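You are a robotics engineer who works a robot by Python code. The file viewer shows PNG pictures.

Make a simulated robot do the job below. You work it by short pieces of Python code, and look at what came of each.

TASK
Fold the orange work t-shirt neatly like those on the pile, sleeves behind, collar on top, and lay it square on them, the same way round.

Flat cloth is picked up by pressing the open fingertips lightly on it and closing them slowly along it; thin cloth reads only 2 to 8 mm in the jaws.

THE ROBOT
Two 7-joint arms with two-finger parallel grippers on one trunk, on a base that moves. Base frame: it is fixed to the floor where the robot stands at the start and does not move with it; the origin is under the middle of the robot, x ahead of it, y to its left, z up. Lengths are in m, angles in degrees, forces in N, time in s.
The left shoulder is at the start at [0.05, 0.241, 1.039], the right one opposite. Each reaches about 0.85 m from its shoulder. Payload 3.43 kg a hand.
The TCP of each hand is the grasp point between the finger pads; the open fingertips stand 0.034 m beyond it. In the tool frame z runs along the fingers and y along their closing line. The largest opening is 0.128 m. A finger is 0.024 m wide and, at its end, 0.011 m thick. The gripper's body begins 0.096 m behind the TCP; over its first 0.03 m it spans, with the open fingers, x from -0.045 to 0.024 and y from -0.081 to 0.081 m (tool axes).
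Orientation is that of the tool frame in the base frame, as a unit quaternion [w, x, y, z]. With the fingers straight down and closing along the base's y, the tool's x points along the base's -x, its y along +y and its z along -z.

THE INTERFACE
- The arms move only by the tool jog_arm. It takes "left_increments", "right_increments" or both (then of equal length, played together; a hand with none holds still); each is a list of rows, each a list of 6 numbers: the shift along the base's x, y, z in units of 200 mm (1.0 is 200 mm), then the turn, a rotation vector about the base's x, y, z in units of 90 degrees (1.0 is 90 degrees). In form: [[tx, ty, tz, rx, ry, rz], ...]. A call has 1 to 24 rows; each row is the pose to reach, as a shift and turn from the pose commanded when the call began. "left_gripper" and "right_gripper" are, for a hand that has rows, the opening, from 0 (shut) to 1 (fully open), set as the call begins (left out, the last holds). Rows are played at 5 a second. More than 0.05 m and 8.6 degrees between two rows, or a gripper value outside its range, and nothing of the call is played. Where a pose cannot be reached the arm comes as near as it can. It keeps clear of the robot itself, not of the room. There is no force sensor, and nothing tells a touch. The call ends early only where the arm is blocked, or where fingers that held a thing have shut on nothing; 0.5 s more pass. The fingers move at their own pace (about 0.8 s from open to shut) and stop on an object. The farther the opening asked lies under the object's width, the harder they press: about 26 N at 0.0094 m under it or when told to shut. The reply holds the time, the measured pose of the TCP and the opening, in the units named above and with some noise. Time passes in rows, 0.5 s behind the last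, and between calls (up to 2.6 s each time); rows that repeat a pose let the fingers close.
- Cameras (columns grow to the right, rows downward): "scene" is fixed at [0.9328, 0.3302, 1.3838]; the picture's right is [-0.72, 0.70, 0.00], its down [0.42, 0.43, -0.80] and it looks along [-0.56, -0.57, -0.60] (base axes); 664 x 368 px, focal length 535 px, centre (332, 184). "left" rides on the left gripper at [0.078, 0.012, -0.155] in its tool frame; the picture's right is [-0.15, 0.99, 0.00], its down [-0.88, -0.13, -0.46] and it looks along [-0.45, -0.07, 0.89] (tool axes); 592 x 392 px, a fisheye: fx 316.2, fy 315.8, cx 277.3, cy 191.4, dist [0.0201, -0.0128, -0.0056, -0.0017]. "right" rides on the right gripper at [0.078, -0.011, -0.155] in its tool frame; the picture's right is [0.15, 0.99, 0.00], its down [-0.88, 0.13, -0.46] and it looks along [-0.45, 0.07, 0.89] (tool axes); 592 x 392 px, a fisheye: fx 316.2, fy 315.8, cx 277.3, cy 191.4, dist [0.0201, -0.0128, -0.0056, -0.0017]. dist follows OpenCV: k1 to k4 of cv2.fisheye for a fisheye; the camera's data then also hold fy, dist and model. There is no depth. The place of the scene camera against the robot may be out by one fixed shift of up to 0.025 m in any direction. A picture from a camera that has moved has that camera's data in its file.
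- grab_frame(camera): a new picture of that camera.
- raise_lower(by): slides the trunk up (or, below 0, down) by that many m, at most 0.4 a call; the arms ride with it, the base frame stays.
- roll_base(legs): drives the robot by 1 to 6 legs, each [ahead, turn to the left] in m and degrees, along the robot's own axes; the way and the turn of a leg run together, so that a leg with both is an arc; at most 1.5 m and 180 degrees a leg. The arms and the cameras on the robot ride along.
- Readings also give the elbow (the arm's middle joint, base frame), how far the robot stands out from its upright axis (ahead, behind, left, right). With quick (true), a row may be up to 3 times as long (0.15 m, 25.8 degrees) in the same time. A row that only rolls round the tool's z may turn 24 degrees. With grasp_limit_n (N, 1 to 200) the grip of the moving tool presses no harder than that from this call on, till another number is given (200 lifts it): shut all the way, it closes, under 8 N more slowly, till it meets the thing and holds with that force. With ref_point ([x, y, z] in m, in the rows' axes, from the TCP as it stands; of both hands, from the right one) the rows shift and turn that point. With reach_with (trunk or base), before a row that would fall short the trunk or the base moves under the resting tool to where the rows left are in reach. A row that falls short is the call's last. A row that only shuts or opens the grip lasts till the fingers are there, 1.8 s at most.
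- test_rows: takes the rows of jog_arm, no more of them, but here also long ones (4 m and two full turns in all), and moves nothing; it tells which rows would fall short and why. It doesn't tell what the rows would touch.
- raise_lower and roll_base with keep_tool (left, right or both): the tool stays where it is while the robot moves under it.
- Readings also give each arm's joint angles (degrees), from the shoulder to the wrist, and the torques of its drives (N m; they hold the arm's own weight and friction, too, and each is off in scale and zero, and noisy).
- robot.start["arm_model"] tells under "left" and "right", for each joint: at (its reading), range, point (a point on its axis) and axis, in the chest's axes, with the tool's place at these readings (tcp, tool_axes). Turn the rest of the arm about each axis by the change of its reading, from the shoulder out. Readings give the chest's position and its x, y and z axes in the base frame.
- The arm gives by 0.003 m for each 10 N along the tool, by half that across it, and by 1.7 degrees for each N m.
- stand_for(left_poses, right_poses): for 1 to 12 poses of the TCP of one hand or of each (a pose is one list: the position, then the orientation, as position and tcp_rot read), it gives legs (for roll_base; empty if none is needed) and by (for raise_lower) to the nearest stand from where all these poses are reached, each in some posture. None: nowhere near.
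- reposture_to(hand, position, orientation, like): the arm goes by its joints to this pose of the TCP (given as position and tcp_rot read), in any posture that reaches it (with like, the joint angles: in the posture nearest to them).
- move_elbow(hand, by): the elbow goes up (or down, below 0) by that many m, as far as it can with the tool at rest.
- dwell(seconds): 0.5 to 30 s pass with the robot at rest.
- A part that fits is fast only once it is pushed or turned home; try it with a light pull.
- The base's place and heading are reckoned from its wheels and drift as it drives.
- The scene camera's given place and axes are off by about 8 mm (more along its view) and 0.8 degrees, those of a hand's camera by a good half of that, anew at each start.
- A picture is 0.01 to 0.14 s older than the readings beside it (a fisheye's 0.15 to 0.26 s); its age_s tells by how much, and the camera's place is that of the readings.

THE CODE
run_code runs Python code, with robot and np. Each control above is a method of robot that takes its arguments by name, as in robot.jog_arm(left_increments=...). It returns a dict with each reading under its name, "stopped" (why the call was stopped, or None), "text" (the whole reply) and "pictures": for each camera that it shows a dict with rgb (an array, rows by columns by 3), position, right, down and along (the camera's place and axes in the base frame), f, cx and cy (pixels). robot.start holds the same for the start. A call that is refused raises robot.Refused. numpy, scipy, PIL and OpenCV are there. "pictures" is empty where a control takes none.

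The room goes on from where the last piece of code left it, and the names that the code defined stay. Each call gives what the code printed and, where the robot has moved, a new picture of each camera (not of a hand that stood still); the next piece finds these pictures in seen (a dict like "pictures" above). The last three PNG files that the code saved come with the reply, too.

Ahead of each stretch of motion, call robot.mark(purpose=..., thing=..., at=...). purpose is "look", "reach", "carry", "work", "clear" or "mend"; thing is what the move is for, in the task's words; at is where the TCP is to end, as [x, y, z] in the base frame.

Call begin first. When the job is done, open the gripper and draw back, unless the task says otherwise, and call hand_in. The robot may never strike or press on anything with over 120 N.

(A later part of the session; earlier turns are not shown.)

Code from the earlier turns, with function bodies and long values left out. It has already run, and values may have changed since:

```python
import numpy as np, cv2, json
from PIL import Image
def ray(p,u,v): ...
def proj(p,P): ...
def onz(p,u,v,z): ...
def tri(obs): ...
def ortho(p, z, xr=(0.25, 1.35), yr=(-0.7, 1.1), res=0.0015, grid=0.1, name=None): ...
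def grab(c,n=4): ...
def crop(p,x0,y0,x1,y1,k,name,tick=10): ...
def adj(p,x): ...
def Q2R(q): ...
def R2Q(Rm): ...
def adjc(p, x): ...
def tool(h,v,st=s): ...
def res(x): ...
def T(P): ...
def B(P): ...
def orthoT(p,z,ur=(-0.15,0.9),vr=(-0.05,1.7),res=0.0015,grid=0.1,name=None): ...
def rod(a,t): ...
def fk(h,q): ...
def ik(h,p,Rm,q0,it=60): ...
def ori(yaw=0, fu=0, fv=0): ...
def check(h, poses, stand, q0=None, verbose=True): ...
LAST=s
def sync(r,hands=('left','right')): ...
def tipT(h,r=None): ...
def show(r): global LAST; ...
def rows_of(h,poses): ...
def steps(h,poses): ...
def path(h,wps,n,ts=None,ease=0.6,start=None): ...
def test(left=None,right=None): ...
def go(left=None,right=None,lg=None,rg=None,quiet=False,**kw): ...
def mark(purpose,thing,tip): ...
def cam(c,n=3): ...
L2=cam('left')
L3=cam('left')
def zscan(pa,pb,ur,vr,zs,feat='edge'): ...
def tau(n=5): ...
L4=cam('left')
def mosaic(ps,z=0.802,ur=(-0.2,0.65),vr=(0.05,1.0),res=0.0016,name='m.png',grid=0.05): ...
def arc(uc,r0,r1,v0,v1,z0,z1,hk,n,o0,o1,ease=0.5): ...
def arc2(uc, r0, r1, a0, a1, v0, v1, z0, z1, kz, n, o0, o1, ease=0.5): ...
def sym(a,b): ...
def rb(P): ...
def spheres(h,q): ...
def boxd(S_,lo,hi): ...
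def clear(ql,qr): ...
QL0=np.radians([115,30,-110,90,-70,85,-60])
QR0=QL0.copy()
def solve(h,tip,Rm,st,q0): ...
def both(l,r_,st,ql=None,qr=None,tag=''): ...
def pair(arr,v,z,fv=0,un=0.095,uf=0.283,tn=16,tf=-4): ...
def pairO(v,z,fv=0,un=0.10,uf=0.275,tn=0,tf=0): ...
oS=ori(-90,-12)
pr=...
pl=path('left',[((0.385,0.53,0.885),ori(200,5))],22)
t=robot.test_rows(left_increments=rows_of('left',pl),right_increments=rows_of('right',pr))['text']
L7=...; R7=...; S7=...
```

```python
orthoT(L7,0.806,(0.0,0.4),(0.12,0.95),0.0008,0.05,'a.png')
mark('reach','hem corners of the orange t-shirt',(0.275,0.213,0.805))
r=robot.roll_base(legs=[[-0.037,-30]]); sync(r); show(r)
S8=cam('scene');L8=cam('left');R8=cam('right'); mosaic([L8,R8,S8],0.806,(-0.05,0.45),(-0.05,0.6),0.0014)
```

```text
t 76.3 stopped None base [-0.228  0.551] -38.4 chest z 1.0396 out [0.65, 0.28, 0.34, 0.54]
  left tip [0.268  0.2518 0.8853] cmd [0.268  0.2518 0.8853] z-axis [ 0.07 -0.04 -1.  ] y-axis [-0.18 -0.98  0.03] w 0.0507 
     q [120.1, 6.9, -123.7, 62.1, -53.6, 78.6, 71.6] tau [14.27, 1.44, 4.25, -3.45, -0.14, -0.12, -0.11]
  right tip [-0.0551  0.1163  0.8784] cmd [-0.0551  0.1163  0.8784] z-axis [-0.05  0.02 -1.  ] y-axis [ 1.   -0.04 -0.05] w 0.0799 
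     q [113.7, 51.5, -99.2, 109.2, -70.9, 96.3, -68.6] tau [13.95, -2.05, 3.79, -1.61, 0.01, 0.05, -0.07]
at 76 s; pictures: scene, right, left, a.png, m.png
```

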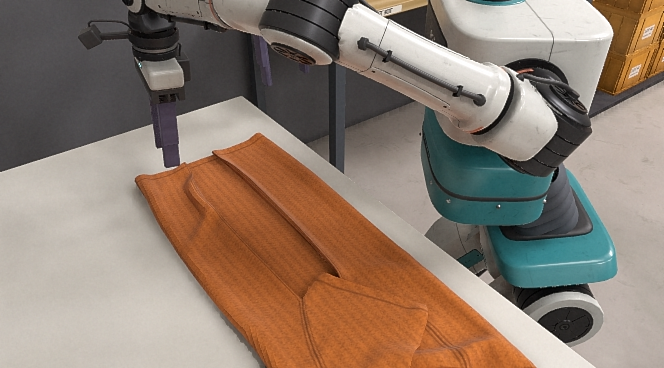

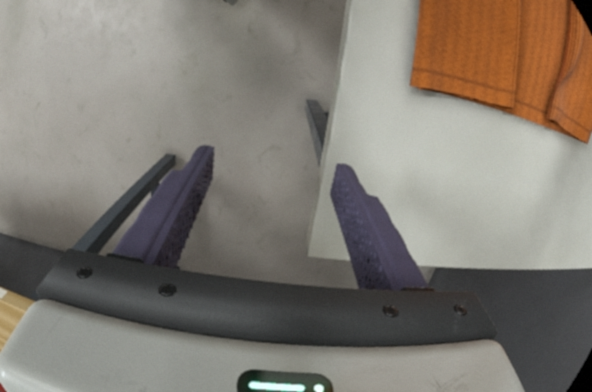

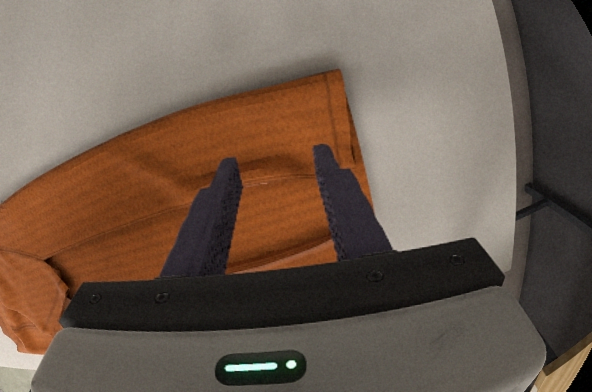

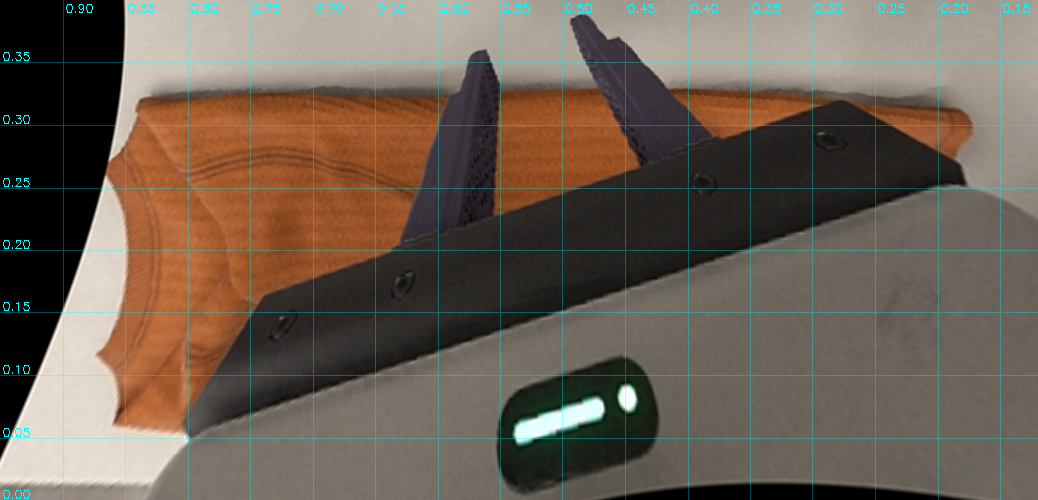

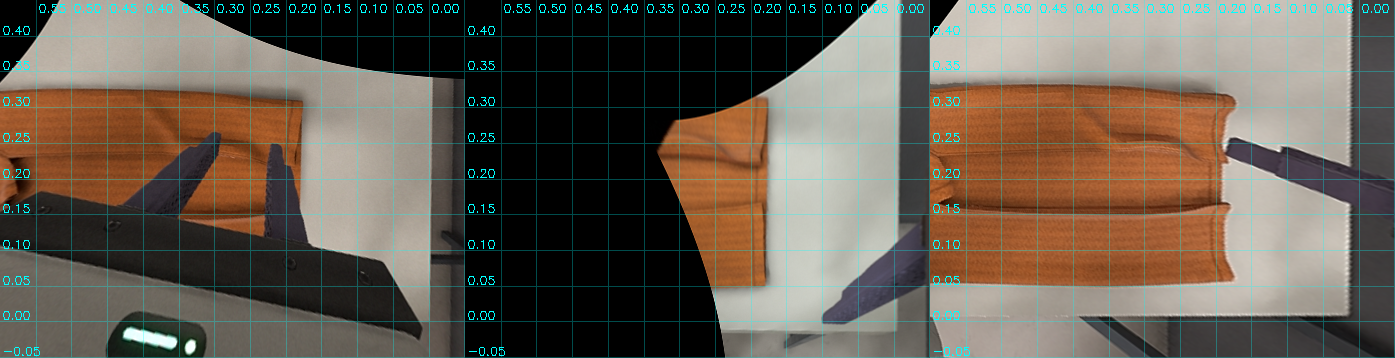

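```python
def pile_pair(v,z,fv,tn,tf): return ((0.312,v,z),ori(180,tn,fv)),((0.522,v,z),ori(0,tf,fv))
for st in[(-0.21,1.20,32,1.15),(-0.21,1.26,25,1.15),(-0.20,1.32,18,1.15),(-0.195,1.38,12,1.15)]:
    print(st)
    for v,z,fv,tn,tf in[(1.16,1.17,-45,22,12),(1.16,1.17,-25,25,15),(1.30,1.0,-25,25,15),(1.44,0.86,0,28,18),(1.44,0.86,-20,32,22)]:
        both(*pile_pair(v,z,fv,tn,tf),st,QL0+np.radians([0,0,0,0,0,0,100]),QR0+np.radians([0,0,0,0,0,0,-60]),tag=f'v{v} {fv}')
print('pick')
for st in[(-0.215,1.12,-33,1.1),(-0.215,1.17,-40,1.1),(-0.22,1.22,-46,1.1)]:
    both(((0.295,0.80,0.81),ori(0,0)),((0.085,0.80,0.81),ori(-180,12)),st,tag=str(st[1]))
```

```text
(-0.21, 1.2, 32, 1.15)
v1.16 -45  h  32 err 0.000 0.025 arms -0.044 chest 0.022 L [112 -11 -82  56 -52  59  35] R [ 110    0 -128    3 -101  113 -166]
v1.16 -25  h  32 err 0.000 0.000 arms -0.061 chest -0.014 L [123 -21 -85  47 -59  69  41] R [ 117   11 -113   14  -98  111 -158]
v1.3 -25   h  32 err 0.000 0.022 arms -0.005 chest 0.046 L [101   4 -92  77 -76  56  40] R [  99   -5 -117    3  -90   99 -145]
v1.44 0    h  32 err 0.000 0.024 arms 0.033 chest 0.040 L [  93    9 -104   83 -107   57   50] R [  87   -8 -109    3  -84   72 -135]
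v1.44 -20  h  32 err 0.000 0.073 arms 0.032 chest 0.026 L [ 86  20 -98  83 -92  43  31] R [  86  -14 -121    3  -88   82 -129]
(-0.21, 1.26, 25, 1.15)
v1.16 -45  h  25 err 0.000 0.027 arms -0.058 chest 0.025 L [113 -10 -83  61 -57  55  46] R [ 110   -2 -126    3 -102  111 -169]
v1.16 -25  h  25 err 0.000 0.002 arms -0.060 chest -0.017 L [124 -22 -86  48 -62  69  49] R [ 116    6 -109    7 -101  108 -165]
v1.3 -25   h  25 err 0.000 0.018 arms -0.016 chest 0.040 L [104   5 -94  84 -81  54  54] R [  99   -8 -115    3  -92   98 -149]
v1.44 0    h  25 err 0.000 0.017 arms 0.025 chest 0.034 L [  95   10 -106   90 -110   60   64] R [  87  -10 -107    3  -85   72 -139]
v1.44 -20  h  25 err 0.000 0.061 arms 0.022 chest 0.018 L [  88   24 -101   94 -105   42   51] R [  86  -17 -120    3  -90   81 -132]
(-0.2, 1.32, 18, 1.15)
v1.16 -45  h  18 err 0.000 0.022 arms -0.067 chest 0.026 L [115  -8 -85  66 -63  51  58] R [ 110   -5 -124    3 -103  109 -172]
v1.16 -25  h  18 err 0.005 0.002 arms -0.055 chest -0.019 L [125 -22 -87  49 -65  68  58] R [ 116    4 -108    8 -100  106 -169]
v1.3 -25   h  18 err 0.000 0.009 arms -0.024 chest 0.033 L [107   6 -96  90 -87  53  69] R [  99  -10 -110    3  -97   96 -152]
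v1.44 0    h  18 err 0.000 0.006 arms 0.014 chest 0.026 L [  98   11 -108   97 -113   64   77] R [  87  -14 -100    3  -91   72 -144]
v1.44 -20  h  18 err 0.000 0.044 arms 0.016 chest 0.011 L [  89   27 -103  104 -117   45   72] R [  85  -21 -119    3  -92   80 -135]
(-0.195, 1.38, 12, 1.15)
v1.16 -45  h  12 err 0.000 0.021 arms -0.062 chest 0.018 L [117 -11 -87  64 -67  49  66] R [ 110   -6 -122    3 -104  105 -175]
v1.16 -25  h  12 err 0.061 0.007 arms -0.046 chest -0.020 L [126 -22 -88  42 -67  69  62] R [ 115    1 -109    3  -98  103 -175]
v1.3 -25   h  12 err 0.000 0.002 arms -0.022 chest 0.035 L [108   4 -98  90 -91  53  80] R [  99   -9 -106    8 -101   95 -154]
v1.44 0    h  12 err 0.000 0.000 arms 0.025 chest 0.044 L [  99    8 -109   99 -113   67   87] R [  89   -6 -100   21  -93   71 -139]
v1.44 -20  h  12 err 0.000 0.031 arms 0.012 chest 0.009 L [  90   25 -105  109 -125   50   87] R [  85  -22 -117    3  -95   79 -138]
pick
1.12       h -33 err 0.000 0.000 arms 0.035 chest 0.039 L [  91   -8 -100   31  -81   86 -109] R [ 102   38 -108  119  -96   68   49]
1.17       h -40 err 0.000 0.000 arms 0.035 chest 0.025 L [  89  -14  -99    9  -82   87 -117] R [ 100   34 -107  108  -92   67   34]
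1.22       h -46 err 0.019 0.000 arms 0.027 chest 0.027 L [  89  -13 -104    3  -76   87 -118] R [  98   28 -106   94  -88   66   20]
at 76 s; pictures: none, as the robot has not moved
```

```python
print('crotch',rb(tri([(L2,487,62),(L3,514,160),(L4,387,48)])[0]),tri([(L2,487,62),(L3,514,160),(L4,387,48)])[1])
def pp(v,z,fl,fr,tn,tf): return ((0.315,v,z),ori(180,tn,fl)),((0.52,v,z),ori(0,tf,fr))
for st in[(-0.14,1.22,22,1.21),(-0.135,1.27,14,1.21),(-0.135,1.30,8,1.21)]:
    print(st)
    for v,z,fl,fr,tn,tf in[(1.16,1.17,-40,0,18,8),(1.16,1.17,-45,-15,18,8),(1.30,1.0,-30,0,18,6),(1.44,0.86,-10,0,20,8),(1.44,0.86,-25,-12,22,12)]:
        both(*pp(v,z,fl,fr,tn,tf),st,QL0+np.radians([0,0,0,0,0,0,100]),QR0+np.radians([0,0,0,0,0,0,-60]),tag=f'v{v} {fl} {fr}')
```

```text
crotch [-0.027  0.049  0.556] [0.0019, 0.0058, 0.0039]
(-0.14, 1.22, 22, 1.21)
v1.16 -40 0 h  22 err 0.000 0.000 arms 0.099 chest 0.065 L [112   6 -87  87 -64  52  60] R [ 123   32 -109   57  -72   99 -136]
v1.16 -45 -15 h  22 err 0.000 0.000 arms 0.069 chest 0.073 L [109   9 -87  90 -63  48  58] R [ 122   19 -116   47  -75  105 -138]
v1.3 -30 0 h  22 err 0.000 0.000 arms 0.078 chest 0.092 L [ 97  23 -96 101 -81  50  54] R [ 101   15 -104   48  -80   86 -126]
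v1.44 -10 0 h  22 err 0.000 0.038 arms 0.034 chest 0.017 L [  87   30 -104  101 -107   55   54] R [  82  -17 -109    3  -78   75 -136]
v1.44 -25 -12 h  22 err 0.000 0.062 arms 0.046 chest 0.007 L [  80   39 -100   98  -93   43   36] R [  82  -22 -116    3  -83   80 -130]
(-0.135, 1.27, 14, 1.21)
v1.16 -40 0 h  14 err 0.000 0.000 arms 0.099 chest 0.068 L [115   8 -89  92 -70  50  72] R [ 121   25 -108   50  -71   98 -143]
v1.16 -45 -15 h  14 err 0.000 0.000 arms 0.063 chest 0.077 L [112  11 -89  95 -70  44  71] R [ 120   14 -114   41  -76  104 -145]
v1.3 -30 0 h  14 err 0.000 0.000 arms 0.078 chest 0.079 L [100  26 -99 108 -89  49  70] R [ 101    9 -103   44  -79   86 -132]
v1.44 -10 0 h  14 err 0.000 0.036 arms 0.032 chest 0.008 L [  87   34 -106  110 -114   57   70] R [  82  -22 -109    3  -79   74 -140]
v1.44 -25 -12 h  14 err 0.000 0.087 arms 0.080 chest 0.007 L [  81   45 -102  110 -107   42   55] R [  82  -22 -116    3  -84   79 -133]
(-0.135, 1.3, 8, 1.21)
v1.16 -40 0 h   8 err 0.000 0.000 arms 0.077 chest 0.072 L [116  10 -91  94 -74  49  80] R [ 118   17 -107   39  -71   99 -151]
v1.16 -45 -15 h   8 err 0.000 0.000 arms 0.034 chest 0.062 L [114  13 -91  97 -75  43  80] R [ 117    5 -111   30  -79  105 -153]
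v1.3 -30 0 h   8 err 0.000 0.000 arms 0.078 chest 0.061 L [ 101   29 -100  113  -95   49   80] R [  99    2 -102   35  -79   87 -140]
v1.44 -10 0 h   8 err 0.000 0.062 arms 0.059 chest 0.007 L [  87   37 -106  115 -118   60   78] R [  82  -22 -109    3  -79   74 -143]
v1.44 -25 -12 h   8 err 0.000 0.131 arms 0.101 chest 0.007 L [  80   49 -102  116 -115   43   67] R [  81  -22 -116    3  -85   78 -135]
at 76 s; pictures: none, as the robot has not moved
```

```python
oLh=ori(180,0); oRh=ori(0,0)
pl=path('left',[((0.272,0.217,0.85),oLh),((0.272,0.215,0.822),oLh)],19,ts=[0.7,1])
pr=path('right',[((0.092,0.210,0.858),ori(-6,0)),((0.098,0.215,0.822),oRh)],19,ts=[0.78,1],ease=0.4)
t=robot.test_rows(left_increments=rows_of('left',pl),right_increments=rows_of('right',pr))['text']; print(t,steps('left',pl),steps('right',pr))
if t.startswith('every'):
    r=go(pl,pr,0.05,0.05)
    L8=cam('left');R8=cam('right'); mosaic([L8,R8],0.805,(0.0,0.4),(0.1,0.4),0.0006,grid=0.02)
```

```text
every row is in reach (np.float64(0.0062), np.float64(1.4)) (np.float64(0.0172), np.float64(8.2))
t 80.5 stopped None base [-0.228  0.55 ] -38.4 chest z 1.0395 out [0.69, 0.28, 0.3, 0.39]
  left tip [0.2719 0.2147 0.8221] cmd [0.272 0.215 0.822] z-axis [ 0.01  0.   -1.  ] y-axis [-0. -1. -0.] w 0.0507 
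     q [107.2, -3.5, -124.8, 40.1, -51.7, 82.3, 73.7] tau [15.8, 1.14, 2.84, -3.37, -0.1, -0.05, -0.04]
  right tip [0.0977 0.2154 0.8223] cmd [0.098 0.215 0.822] z-axis [-0. -0. -1.] y-axis [ 0.  1. -0.] w 0.0496 
     q [100.4, 21.2, -94.1, 91.1, -80.2, 89.7, -149.0] tau [17.89, 0.67, 4.24, -1.4, -0.08, -0.06, -0.11]
at 80 s; pictures: scene, right, left, m.png
```

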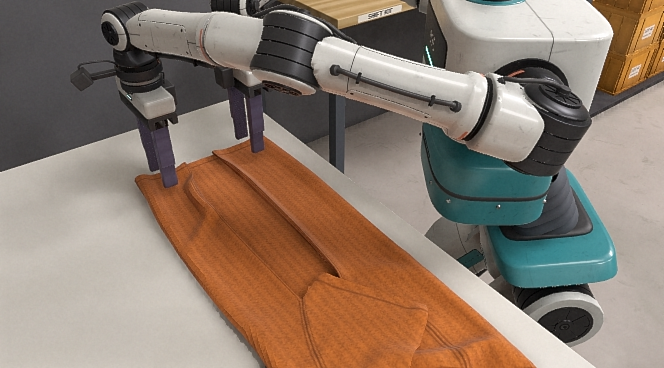

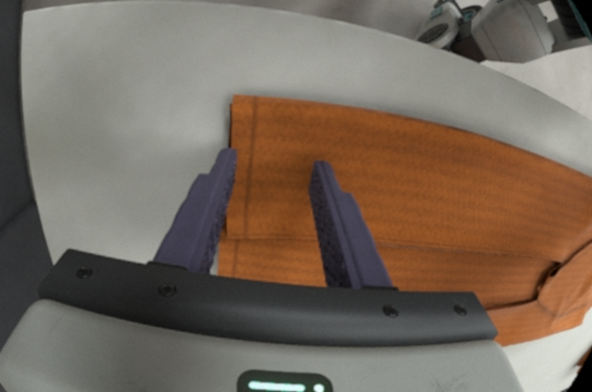

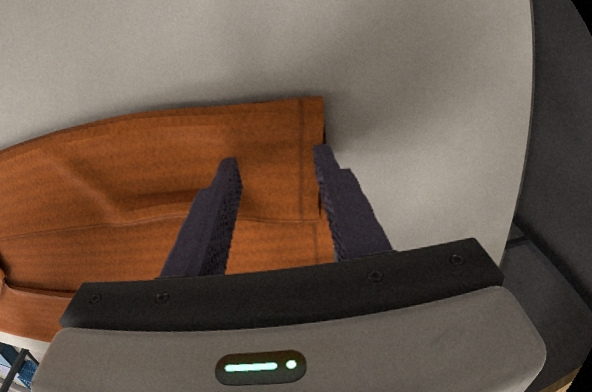

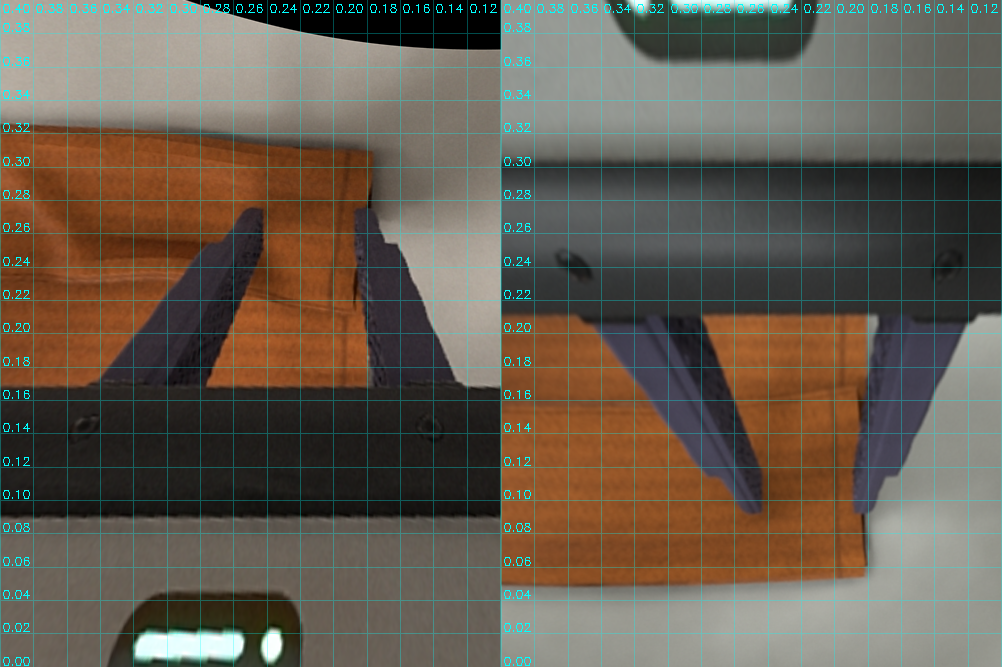

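```python
pl=path('left',[((0.272,0.217,0.8020),oLh)],4); pr=path('right',[((0.099,0.220,0.8012),oRh)],4)
r=go(pl,pr)
dl=tipT('left',r)[0][2]-0.8020; dr=tipT('right',r)[0][2]-0.8012; print(dl,dr)
if dl>0.0012 and dr>0.0012:
    r=go([pl[-1]]*6,[pr[-1]]*6,0,0)
    S9=cam('scene');L9=cam('left');R9=cam('right')
    Image.fromarray(np.concatenate([crop(L9,200,60,380,260,3,None),crop(R9,180,60,360,260,3,None)],1)).save('a.png')
```

```text
t 81.5 stopped None base [-0.228  0.55 ] -38.4 chest z 1.0398 out [0.69, 0.28, 0.3, 0.39]
  left tip [0.272  0.2163 0.805 ] cmd [0.272 0.217 0.802] z-axis [ 0.01 -0.   -1.  ] y-axis [-0. -1.  0.] w 0.0507 
     q [106.0, -2.7, -125.2, 42.0, -52.5, 79.9, 74.5] tau [12.64, 1.12, 2.26, -2.3, -0.12, -0.03, -0.03]
  right tip [0.0987 0.2199 0.8038] cmd [0.099  0.22   0.8012] z-axis [ 0. -0. -1.] y-axis [ 0.  1. -0.] w 0.0496 
     q [98.6, 20.8, -95.1, 91.7, -82.1, 87.9, -148.0] tau [15.99, -0.97, 3.44, 0.11, 0.21, -0.22, -0.02]
0.0030006797484929404 0.002600067984363519
t 85.1 stopped None base [-0.228  0.55 ] -38.4 chest z 1.0395 out [0.69, 0.28, 0.3, 0.39]
  left tip [0.2718 0.2176 0.8049] cmd [0.272 0.217 0.802] z-axis [ 0. -0. -1.] y-axis [ 0. -1.  0.] w 0.0092 
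     q [106.1, -2.3, -125.0, 42.4, -52.4, 79.9, 74.8] tau [13.43, 0.79, 2.44, -2.33, -0.05, -0.03, -0.05]
  right tip [0.0989 0.2209 0.8035] cmd [0.099  0.22   0.8012] z-axis [ 0.  0. -1.] y-axis [-0.  1.  0.] w 0.0061 
     q [98.5, 20.9, -94.9, 91.9, -82.1, 87.6, -148.1] tau [15.78, 0.53, 2.92, -1.09, -0.3, 0.08, -0.06]
at 85 s; pictures: scene, right, left, a.png
```

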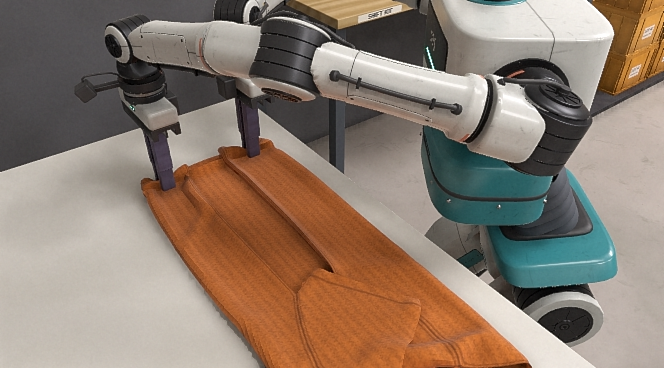

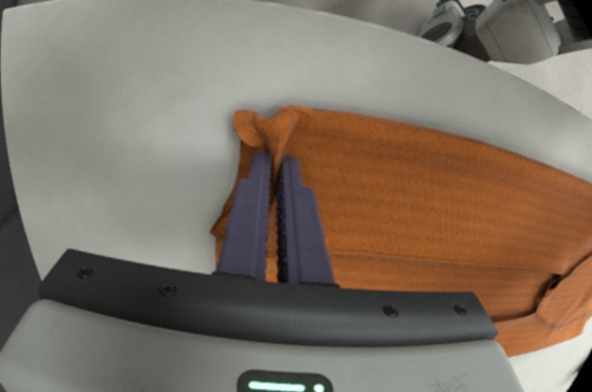

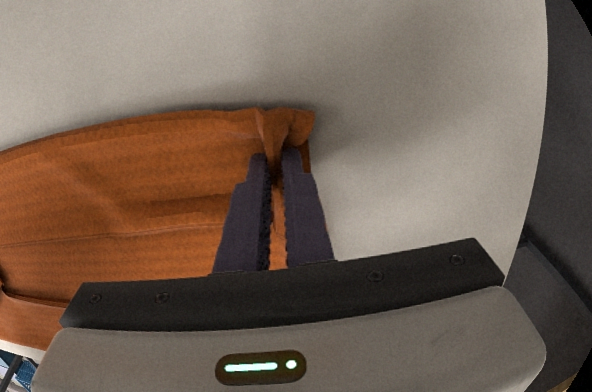

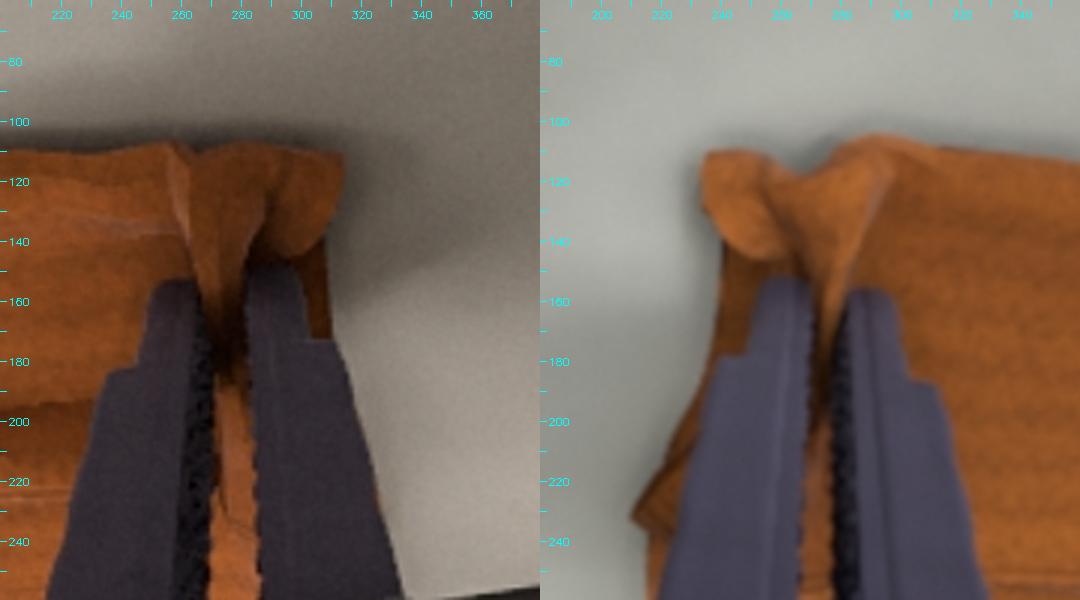

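```python
VC,RR,KZ=0.489,0.266,0.86
def hem(a):  # a in degrees along the arc
    return VC-RR*np.cos(np.radians(a)), 0.804+0.024*a/180+KZ*RR*np.sin(np.radians(a))
stA=lambda h_:(-0.228,0.55,h_,1.04)
ql0=np.radians(LAST['left_joint angles']); qr0=np.radians(LAST['right_joint angles'])
for a,fl,fr,hs in[(45,-5,8,(-38,)),(80,-14,16,(-38,-3)),(90,-16,18,(-38,-8,-3,2)),(135,-16,14,(-8,-3,2)),(180,-16,10,(-8,-3,2)),(180,-16,0,(-3,2,6))]:
    v,z=hem(a)
    for h_ in hs: both(((0.272,v,z),ori(180,0,fl)),((0.099,v,z),ori(0,0,fr)),stA(h_),ql0,qr0,tag=f'a{a} {fl} {fr}')
crop(S9,125,125,300,230,6,'a.png')
```

```text
a45 -5 8   h -38 err 0.000 0.000 arms 0.081 chest 0.080 L [ 122   19 -108   66  -59   92   82] R [ 121   14  -95   83  -53   92 -148]
a80 -14 16 h -38 err 0.000 0.000 arms 0.095 chest 0.040 L [ 135   48 -104   91  -58   95   83] R [ 126    1  -86   75  -44   92 -137]
a80 -14 16 h  -3 err 0.000 0.000 arms 0.095 chest 0.026 L [ 124   -5 -100   43  -48   94   55] R [ 129   41  -86  107  -47   93 -108]
a90 -16 18 h -38 err 0.000 0.000 arms 0.097 chest 0.026 L [ 138   57 -103   97  -58   98   82] R [ 126   -4  -83   73  -43   90 -133]
a90 -16 18 h  -8 err 0.000 0.000 arms 0.097 chest 0.076 L [ 127   14 -101   63  -49   90   60] R [ 126   29  -83  101  -47   89 -108]
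a90 -16 18 h  -3 err 0.000 0.000 arms 0.097 chest 0.055 L [ 126    6 -101   56  -47   92   55] R [ 127   35  -83  105  -47   90 -104]
a90 -16 18 h   2 err 0.000 0.000 arms 0.097 chest 0.033 L [ 124   -3 -100   46  -47   94   51] R [ 128   40  -83  109  -47   91 -100]
a135 -16 14 h  -8 err 0.000 0.000 arms 0.095 chest 0.026 L [ 125   46 -104   89  -56   90   51] R [122  -6 -84  83 -57  82 -96]
a135 -16 14 h  -3 err 0.000 0.000 arms 0.095 chest 0.040 L [ 124   38 -103   83  -54   89   48] R [122   0 -84  87 -58  82 -92]
a135 -16 14 h   2 err 0.000 0.000 arms 0.094 chest 0.055 L [ 122   30 -103   77  -53   89   44] R [121   5 -85  92 -59  82 -88]
a180 -16 10 h  -8 err 0.000 0.021 arms 0.080 chest 0.005 L [ 108   63 -105  100  -70   79   43] R [103 -22 -91  74 -76  77 -91]
a180 -16 10 h  -3 err 0.000 0.000 arms 0.091 chest 0.012 L [ 107   54 -105   95  -68   78   41] R [103 -18 -92  78 -77  77 -87]
a180 -16 10 h   2 err 0.000 0.000 arms 0.091 chest 0.025 L [ 106   45 -104   89  -67   77   38] R [103 -13 -92  83 -78  77 -83]
a180 -16 0 h  -3 err 0.000 0.060 arms 0.051 chest 0.004 L [ 107   54 -105   95  -68   78   41] R [105 -22 -92  66 -74  87 -91]
a180 -16 0 h   2 err 0.000 0.002 arms 0.069 chest 0.003 L [ 106   45 -104   89  -67   77   38] R [106 -22 -94  70 -73  86 -87]
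a180 -16 0 h   6 err 0.000 0.000 arms 0.064 chest 0.013 L [ 105   39 -104   84  -65   77   36] R [106 -17 -95  74 -73  85 -84]
at 85 s; pictures: a.png
```

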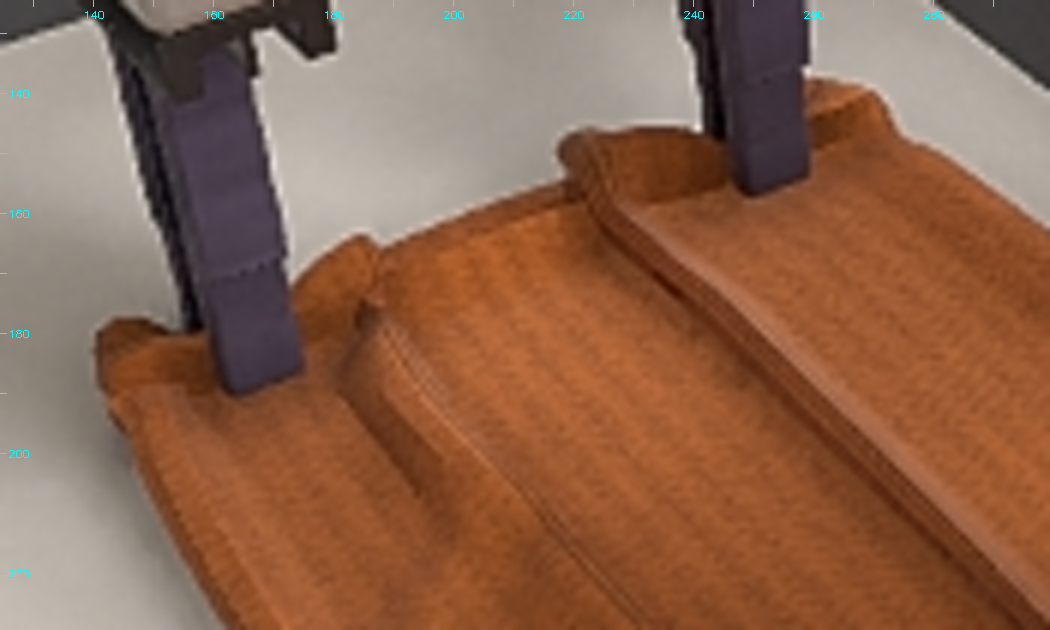

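```python
n=14; tt=np.arange(1,n+1)/n; tt=tt-0.55*np.sin(2*np.pi*tt)/(2*np.pi)
pl=[];pr=[]
for t_ in tt:
    v,z=hem(85*t_)
    pl.append((np.array([0.272+0.002*t_,v-0.005*(1-t_),z]),ori(180,0,-15*t_**1.5)))
    pr.append((np.array([0.099-0.002*t_,v-0.002*(1-t_),z]),ori(0,0,17*t_)))
t=robot.test_rows(left_increments=rows_of('left',pl),right_increments=rows_of('right',pr))['text']; print(t,steps('left',pl),steps('right',pr))
if t.startswith('every'):
    mark('work','fold the orange t-shirt in half',(0.274,0.755,0.828))
    r=go(pl,pr)
```

```text
every row is in reach (np.float64(0.0424), np.float64(1.9)) (np.float64(0.0405), np.float64(1.9))
t 88.7 stopped None base [-0.228  0.55 ] -38.4 chest z 1.0402 out [0.5, 0.28, 0.54, 0.3]
  left tip [0.2738 0.4656 1.0429] cmd [0.274  0.4658 1.0432] z-axis [ 0.   -0.26 -0.97] y-axis [-0.   -0.97  0.26] w 0.0082 
     q [146.7, 50.5, -118.0, 94.2, -52.0, 91.2, 78.7] tau [8.69, -5.08, 5.25, -3.77, 0.06, -0.18, -0.07]
  right tip [0.0974 0.4658 1.0433] cmd [0.097  0.4658 1.0432] z-axis [ 0.    0.29 -0.96] y-axis [0.   0.96 0.29] w 0.0061 
     q [118.9, -3.1, -74.7, 74.0, -52.8, 96.6, -130.3] tau [14.47, 3.48, 3.79, -2.53, 0.28, -0.39, 0.0]
at 89 s; pictures: scene, right, left
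```

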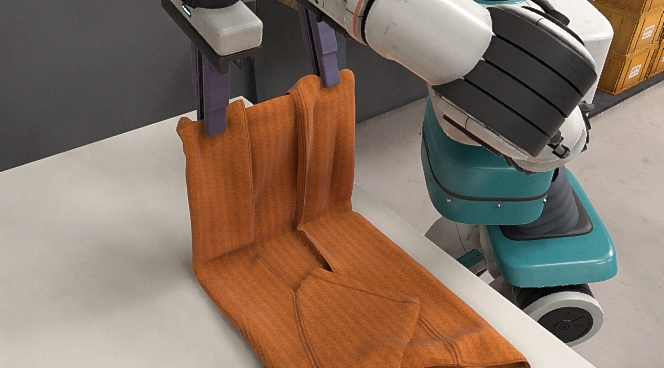

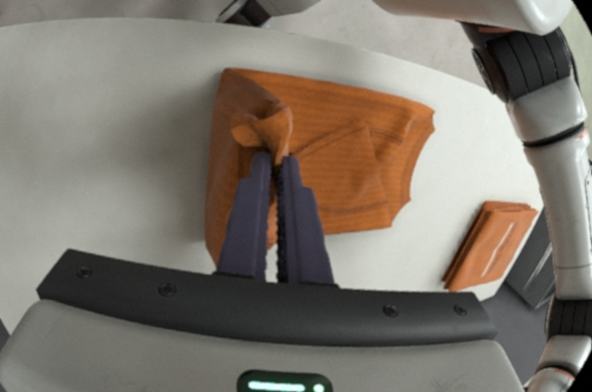

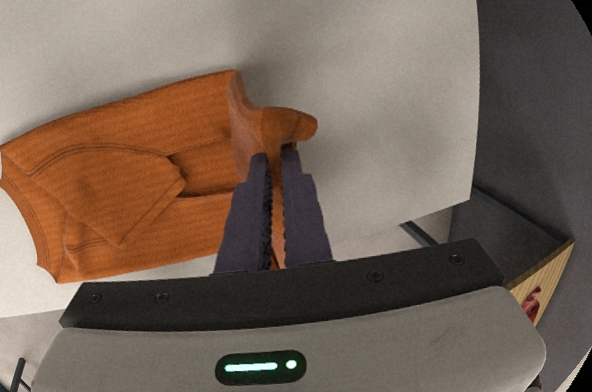

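```python
S10=cam('scene');L10=cam('left');R10=cam('right')
Image.fromarray(np.concatenate([orthoT(p,0.805,(0,0.4),(0.4,0.95),0.001,0.05) for p in(L10,R10)],1)).save('a.png')
r=robot.roll_base(legs=[[0.0,40]],keep_tool='both'); print(r['text'][:200]); show(r)
```

```text
t: 96.0
left_position: [0.6509, -0.1576, 1.0755]
left_tcp_rot: [0.129, 0.99, -0.061, -0.009]
left_gripper_width: 0.0082
left_joint angles: [124.7, -9.1, -102.0, 38.3, -44.8, 95.2, 49.2]
left_joint tor
t 96.0 stopped None base [-0.23   0.554] 1.8 chest z 1.039 out [0.6, 0.28, 0.3, 0.5]
  left tip [0.2739 0.4691 1.0426] cmd [0.274  0.4658 1.0432] z-axis [-0.   -0.26 -0.97] y-axis [ 0.01 -0.97  0.26] w 0.0082 
     q [124.7, -9.1, -102.0, 38.3, -44.8, 95.2, 49.2] tau [13.65, 4.19, 3.42, -3.0, 0.11, -0.35, -0.07]
  right tip [0.0977 0.4678 1.0432] cmd [0.097  0.4658 1.0432] z-axis [-0.    0.29 -0.96] y-axis [-0.01  0.96  0.29] w 0.0061 
     q [122.2, 42.6, -75.3, 110.0, -49.5, 96.5, -99.3] tau [11.73, -1.79, 3.13, -4.56, 0.03, -0.45, -0.11]
at 96 s; pictures: scene, left, a.png
```

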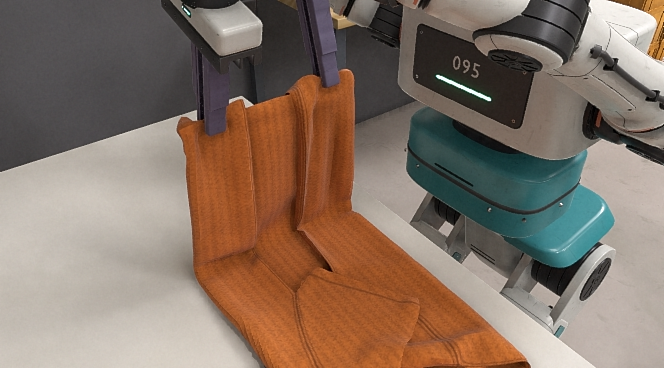

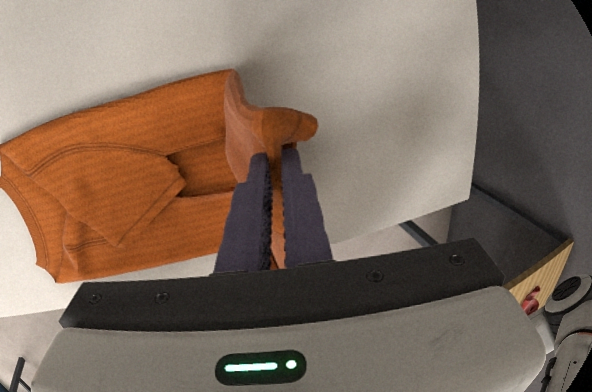

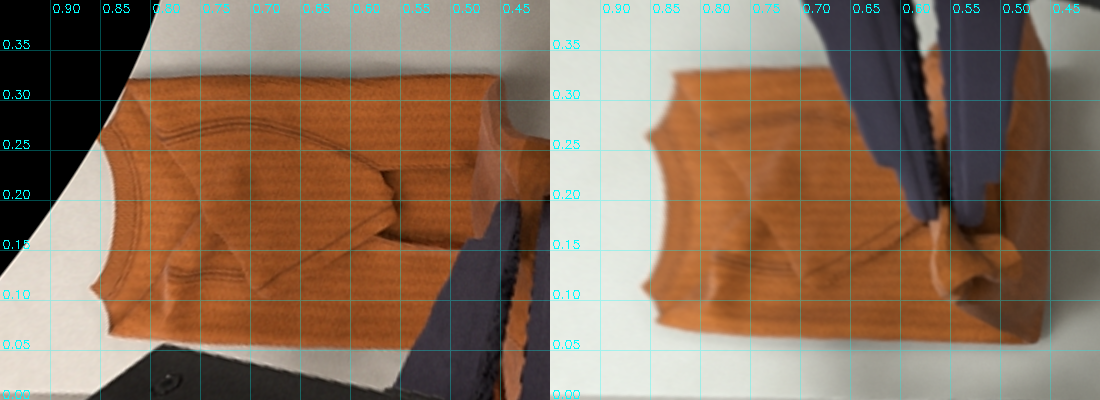

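```python
sync(r)
L11=cam('left')
print([T(onz(p,*uv,0.805))[:2].round(3) for p in(L10,L11) for uv in[(37,262),(56,282)]])
n=17; tt=np.arange(1,n+1)/n; tt=tt-0.6*np.sin(2*np.pi*tt)/(2*np.pi)
pl=[];pr=[]
for t_ in tt:
    a=85+95*t_; v,z=hem(a); v+=0.003+0.009*t_; z+=0.003*t_
    pl.append((np.array([0.274+0.008*t_,v,z]),ori(180,0,-15-3*t_)))
    pr.append((np.array([0.0977+0.007*t_,v+0.002*t_,z]),ori(0,0,17-10*t_)))
t=robot.test_rows(left_increments=rows_of('left',pl),right_increments=rows_of('right',pr))['text']; print(t,steps('left',pl),steps('right',pr),pl[-1][0],pr[-1][0])
if t.startswith('every'):
    r=go(pl,pr)
    S11=cam('scene');L11=cam('left');R11=cam('right')
    Image.fromarray(np.concatenate([orthoT(p,0.812,(0,0.4),(0.42,0.92),0.001,0.05) for p in(L11,R11,S11)],1)).save('a.png')
```

```text
[array([0.116, 0.855]), array([0.068, 0.841]), array([0.113, 0.857]), array([0.065, 0.842])]
every row is in reach (np.float64(0.0389), np.float64(0.4)) (np.float64(0.0393), np.float64(0.9)) [0.282 0.767 0.831] [0.1047 0.769  0.831 ]
t 100.7 stopped None base [-0.23   0.554] 1.8 chest z 1.0388 out [0.62, 0.28, 0.52, 0.3]
  left tip [0.282  0.767  0.8312] cmd [0.282 0.767 0.831] z-axis [ 0.   -0.31 -0.95] y-axis [ 0.   -0.95  0.31] w 0.0082 
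     q [111.3, 44.9, -113.2, 86.0, -59.1, 73.2, 32.4] tau [12.83, -2.58, 6.19, -1.34, 0.19, -0.18, -0.01]
  right tip [0.1046 0.7691 0.8313] cmd [0.1047 0.769  0.831 ] z-axis [-0.    0.13 -0.99] y-axis [-0.    0.99  0.13] w 0.0061 
     q [99.9, -17.5, -88.2, 75.2, -81.0, 84.0, -85.1] tau [15.03, 1.47, 3.91, -0.89, 0.01, -0.15, -0.05]
at 101 s; pictures: scene, right, left, a.png
```

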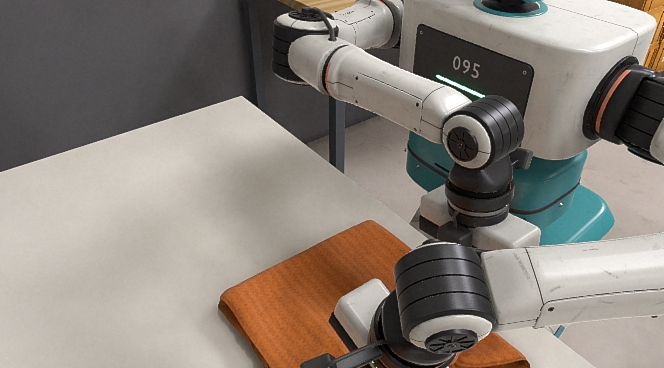

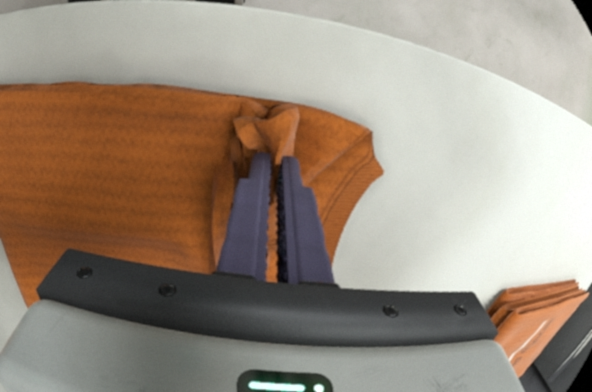

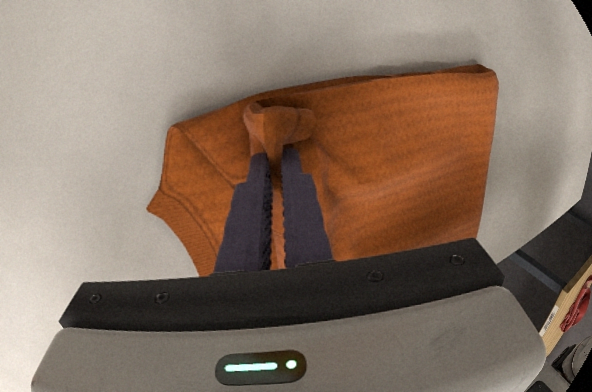

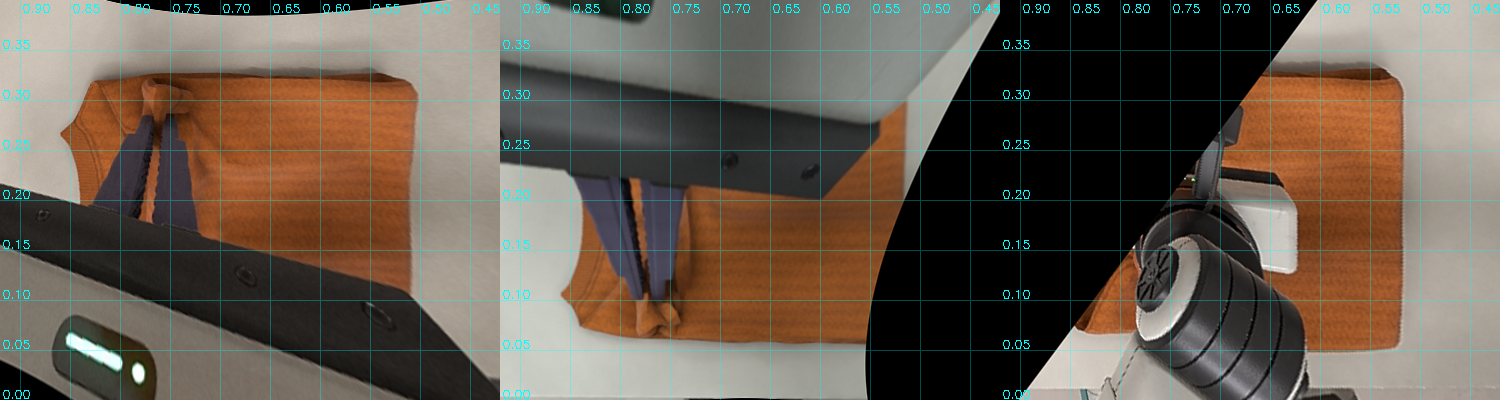

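```python
pl=path('left',[((0.282,0.768,0.829),ori(180,0,-12)),((0.282,0.762,0.852),ori(180,0,0)),((0.280,0.745,0.866),ori(180,0,13))],10,ts=[0.35,0.68,1],ease=0.3)
pr=path('right',[((0.1047,0.770,0.828),ori(0,0,7)),((0.1047,0.764,0.852),ori(0,0,10)),((0.105,0.745,0.866),ori(0,0,15))],10,ts=[0.35,0.68,1],ease=0.3)
t=robot.test_rows(left_increments=rows_of('left',pl),right_increments=rows_of('right',pr))['text']; print(t,steps('left',pl),steps('right',pr))
if t.startswith('every'):
    mark('clear','hem of the orange t-shirt',(0.28,0.745,0.866))
    r=go(pl,pr,0.07,0.07)
    S11=cam('scene');L11=cam('left');R11=cam('right')
    Image.fromarray(np.concatenate([orthoT(p,0.82,(0,0.4),(0.6,0.9),0.0006,0.02) for p in(L11,R11)],1)).save('a.png')
```

```text
every row is in reach (np.float64(0.0131), np.float64(4.7)) (np.float64(0.0125), np.float64(1.6))
t 103.2 stopped None base [-0.23   0.554] 1.8 chest z 1.0388 out [0.61, 0.28, 0.41, 0.3]
  left tip [0.2801 0.7458 0.8667] cmd [0.28  0.745 0.866] z-axis [ 0.    0.23 -0.97] y-axis [ 0.   -0.97 -0.23] w 0.07 
     q [119.7, 20.7, -118.6, 81.7, -68.2, 88.8, 50.0] tau [13.55, 0.0, 5.12, -2.41, -0.27, 0.09, -0.01]
  right tip [0.1046 0.7452 0.8655] cmd [0.105 0.745 0.866] z-axis [-0.    0.26 -0.97] y-axis [0.   0.97 0.26] w 0.07 
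     q [100.5, -6.3, -83.9, 89.0, -81.6, 80.1, -81.7] tau [15.46, 1.26, 4.55, -1.48, 0.03, -0.24, -0.1]
at 103 s; pictures: scene, right, left, a.png
```

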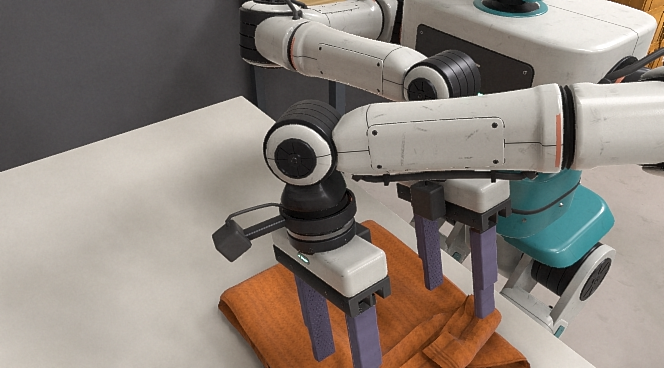

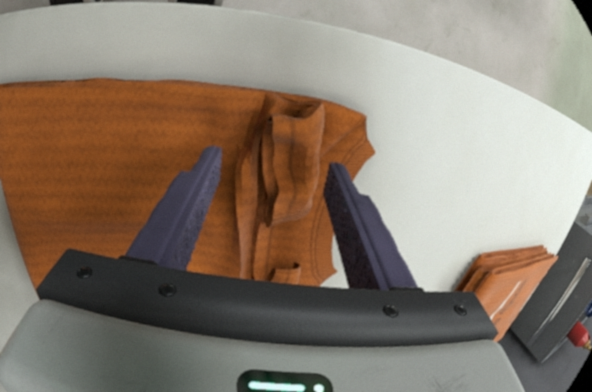

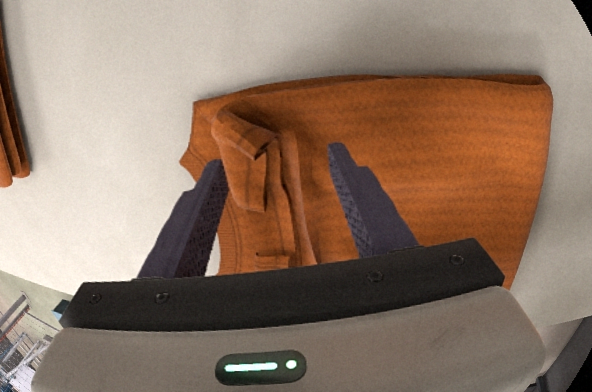

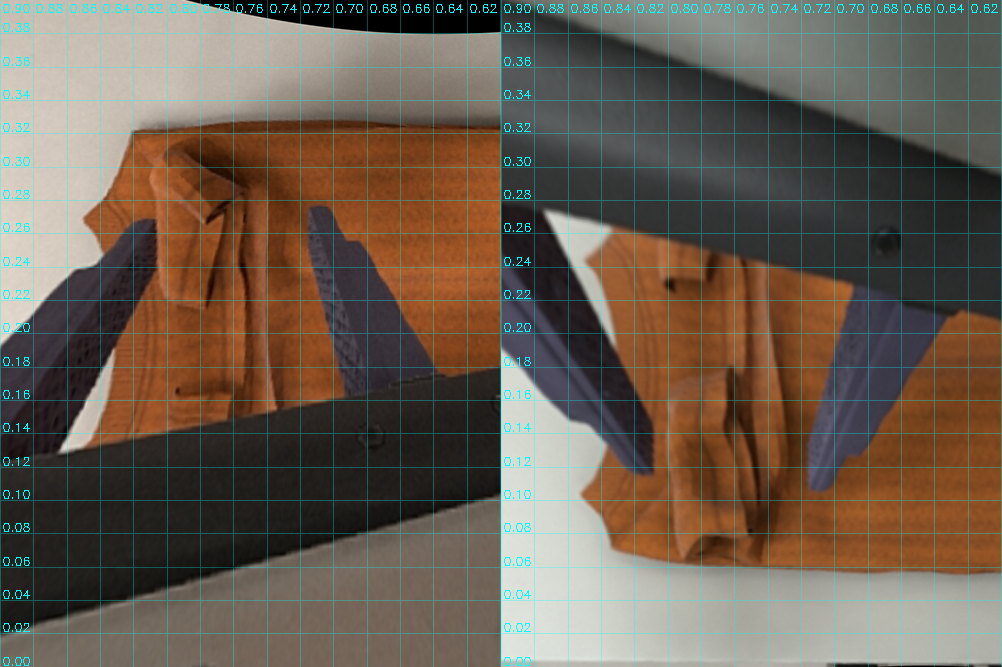

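```python
Image.fromarray(np.concatenate([crop(L11,170,70,350,290,4,None),crop(R11,210,70,390,290,4,None)],1)).save('a.png'); crop(S11,350,270,540,368,6,'b.png')
print('flap corner',T(tri([(R11,272,226),(S11,424,353)])[0]),tri([(R11,272,226),(S11,424,353)])[1])
```

```text
flap corner [0.17260442 0.76352182 0.83      ] [0.0006, 0.0006]
at 103 s; pictures: a.png, b.png
```

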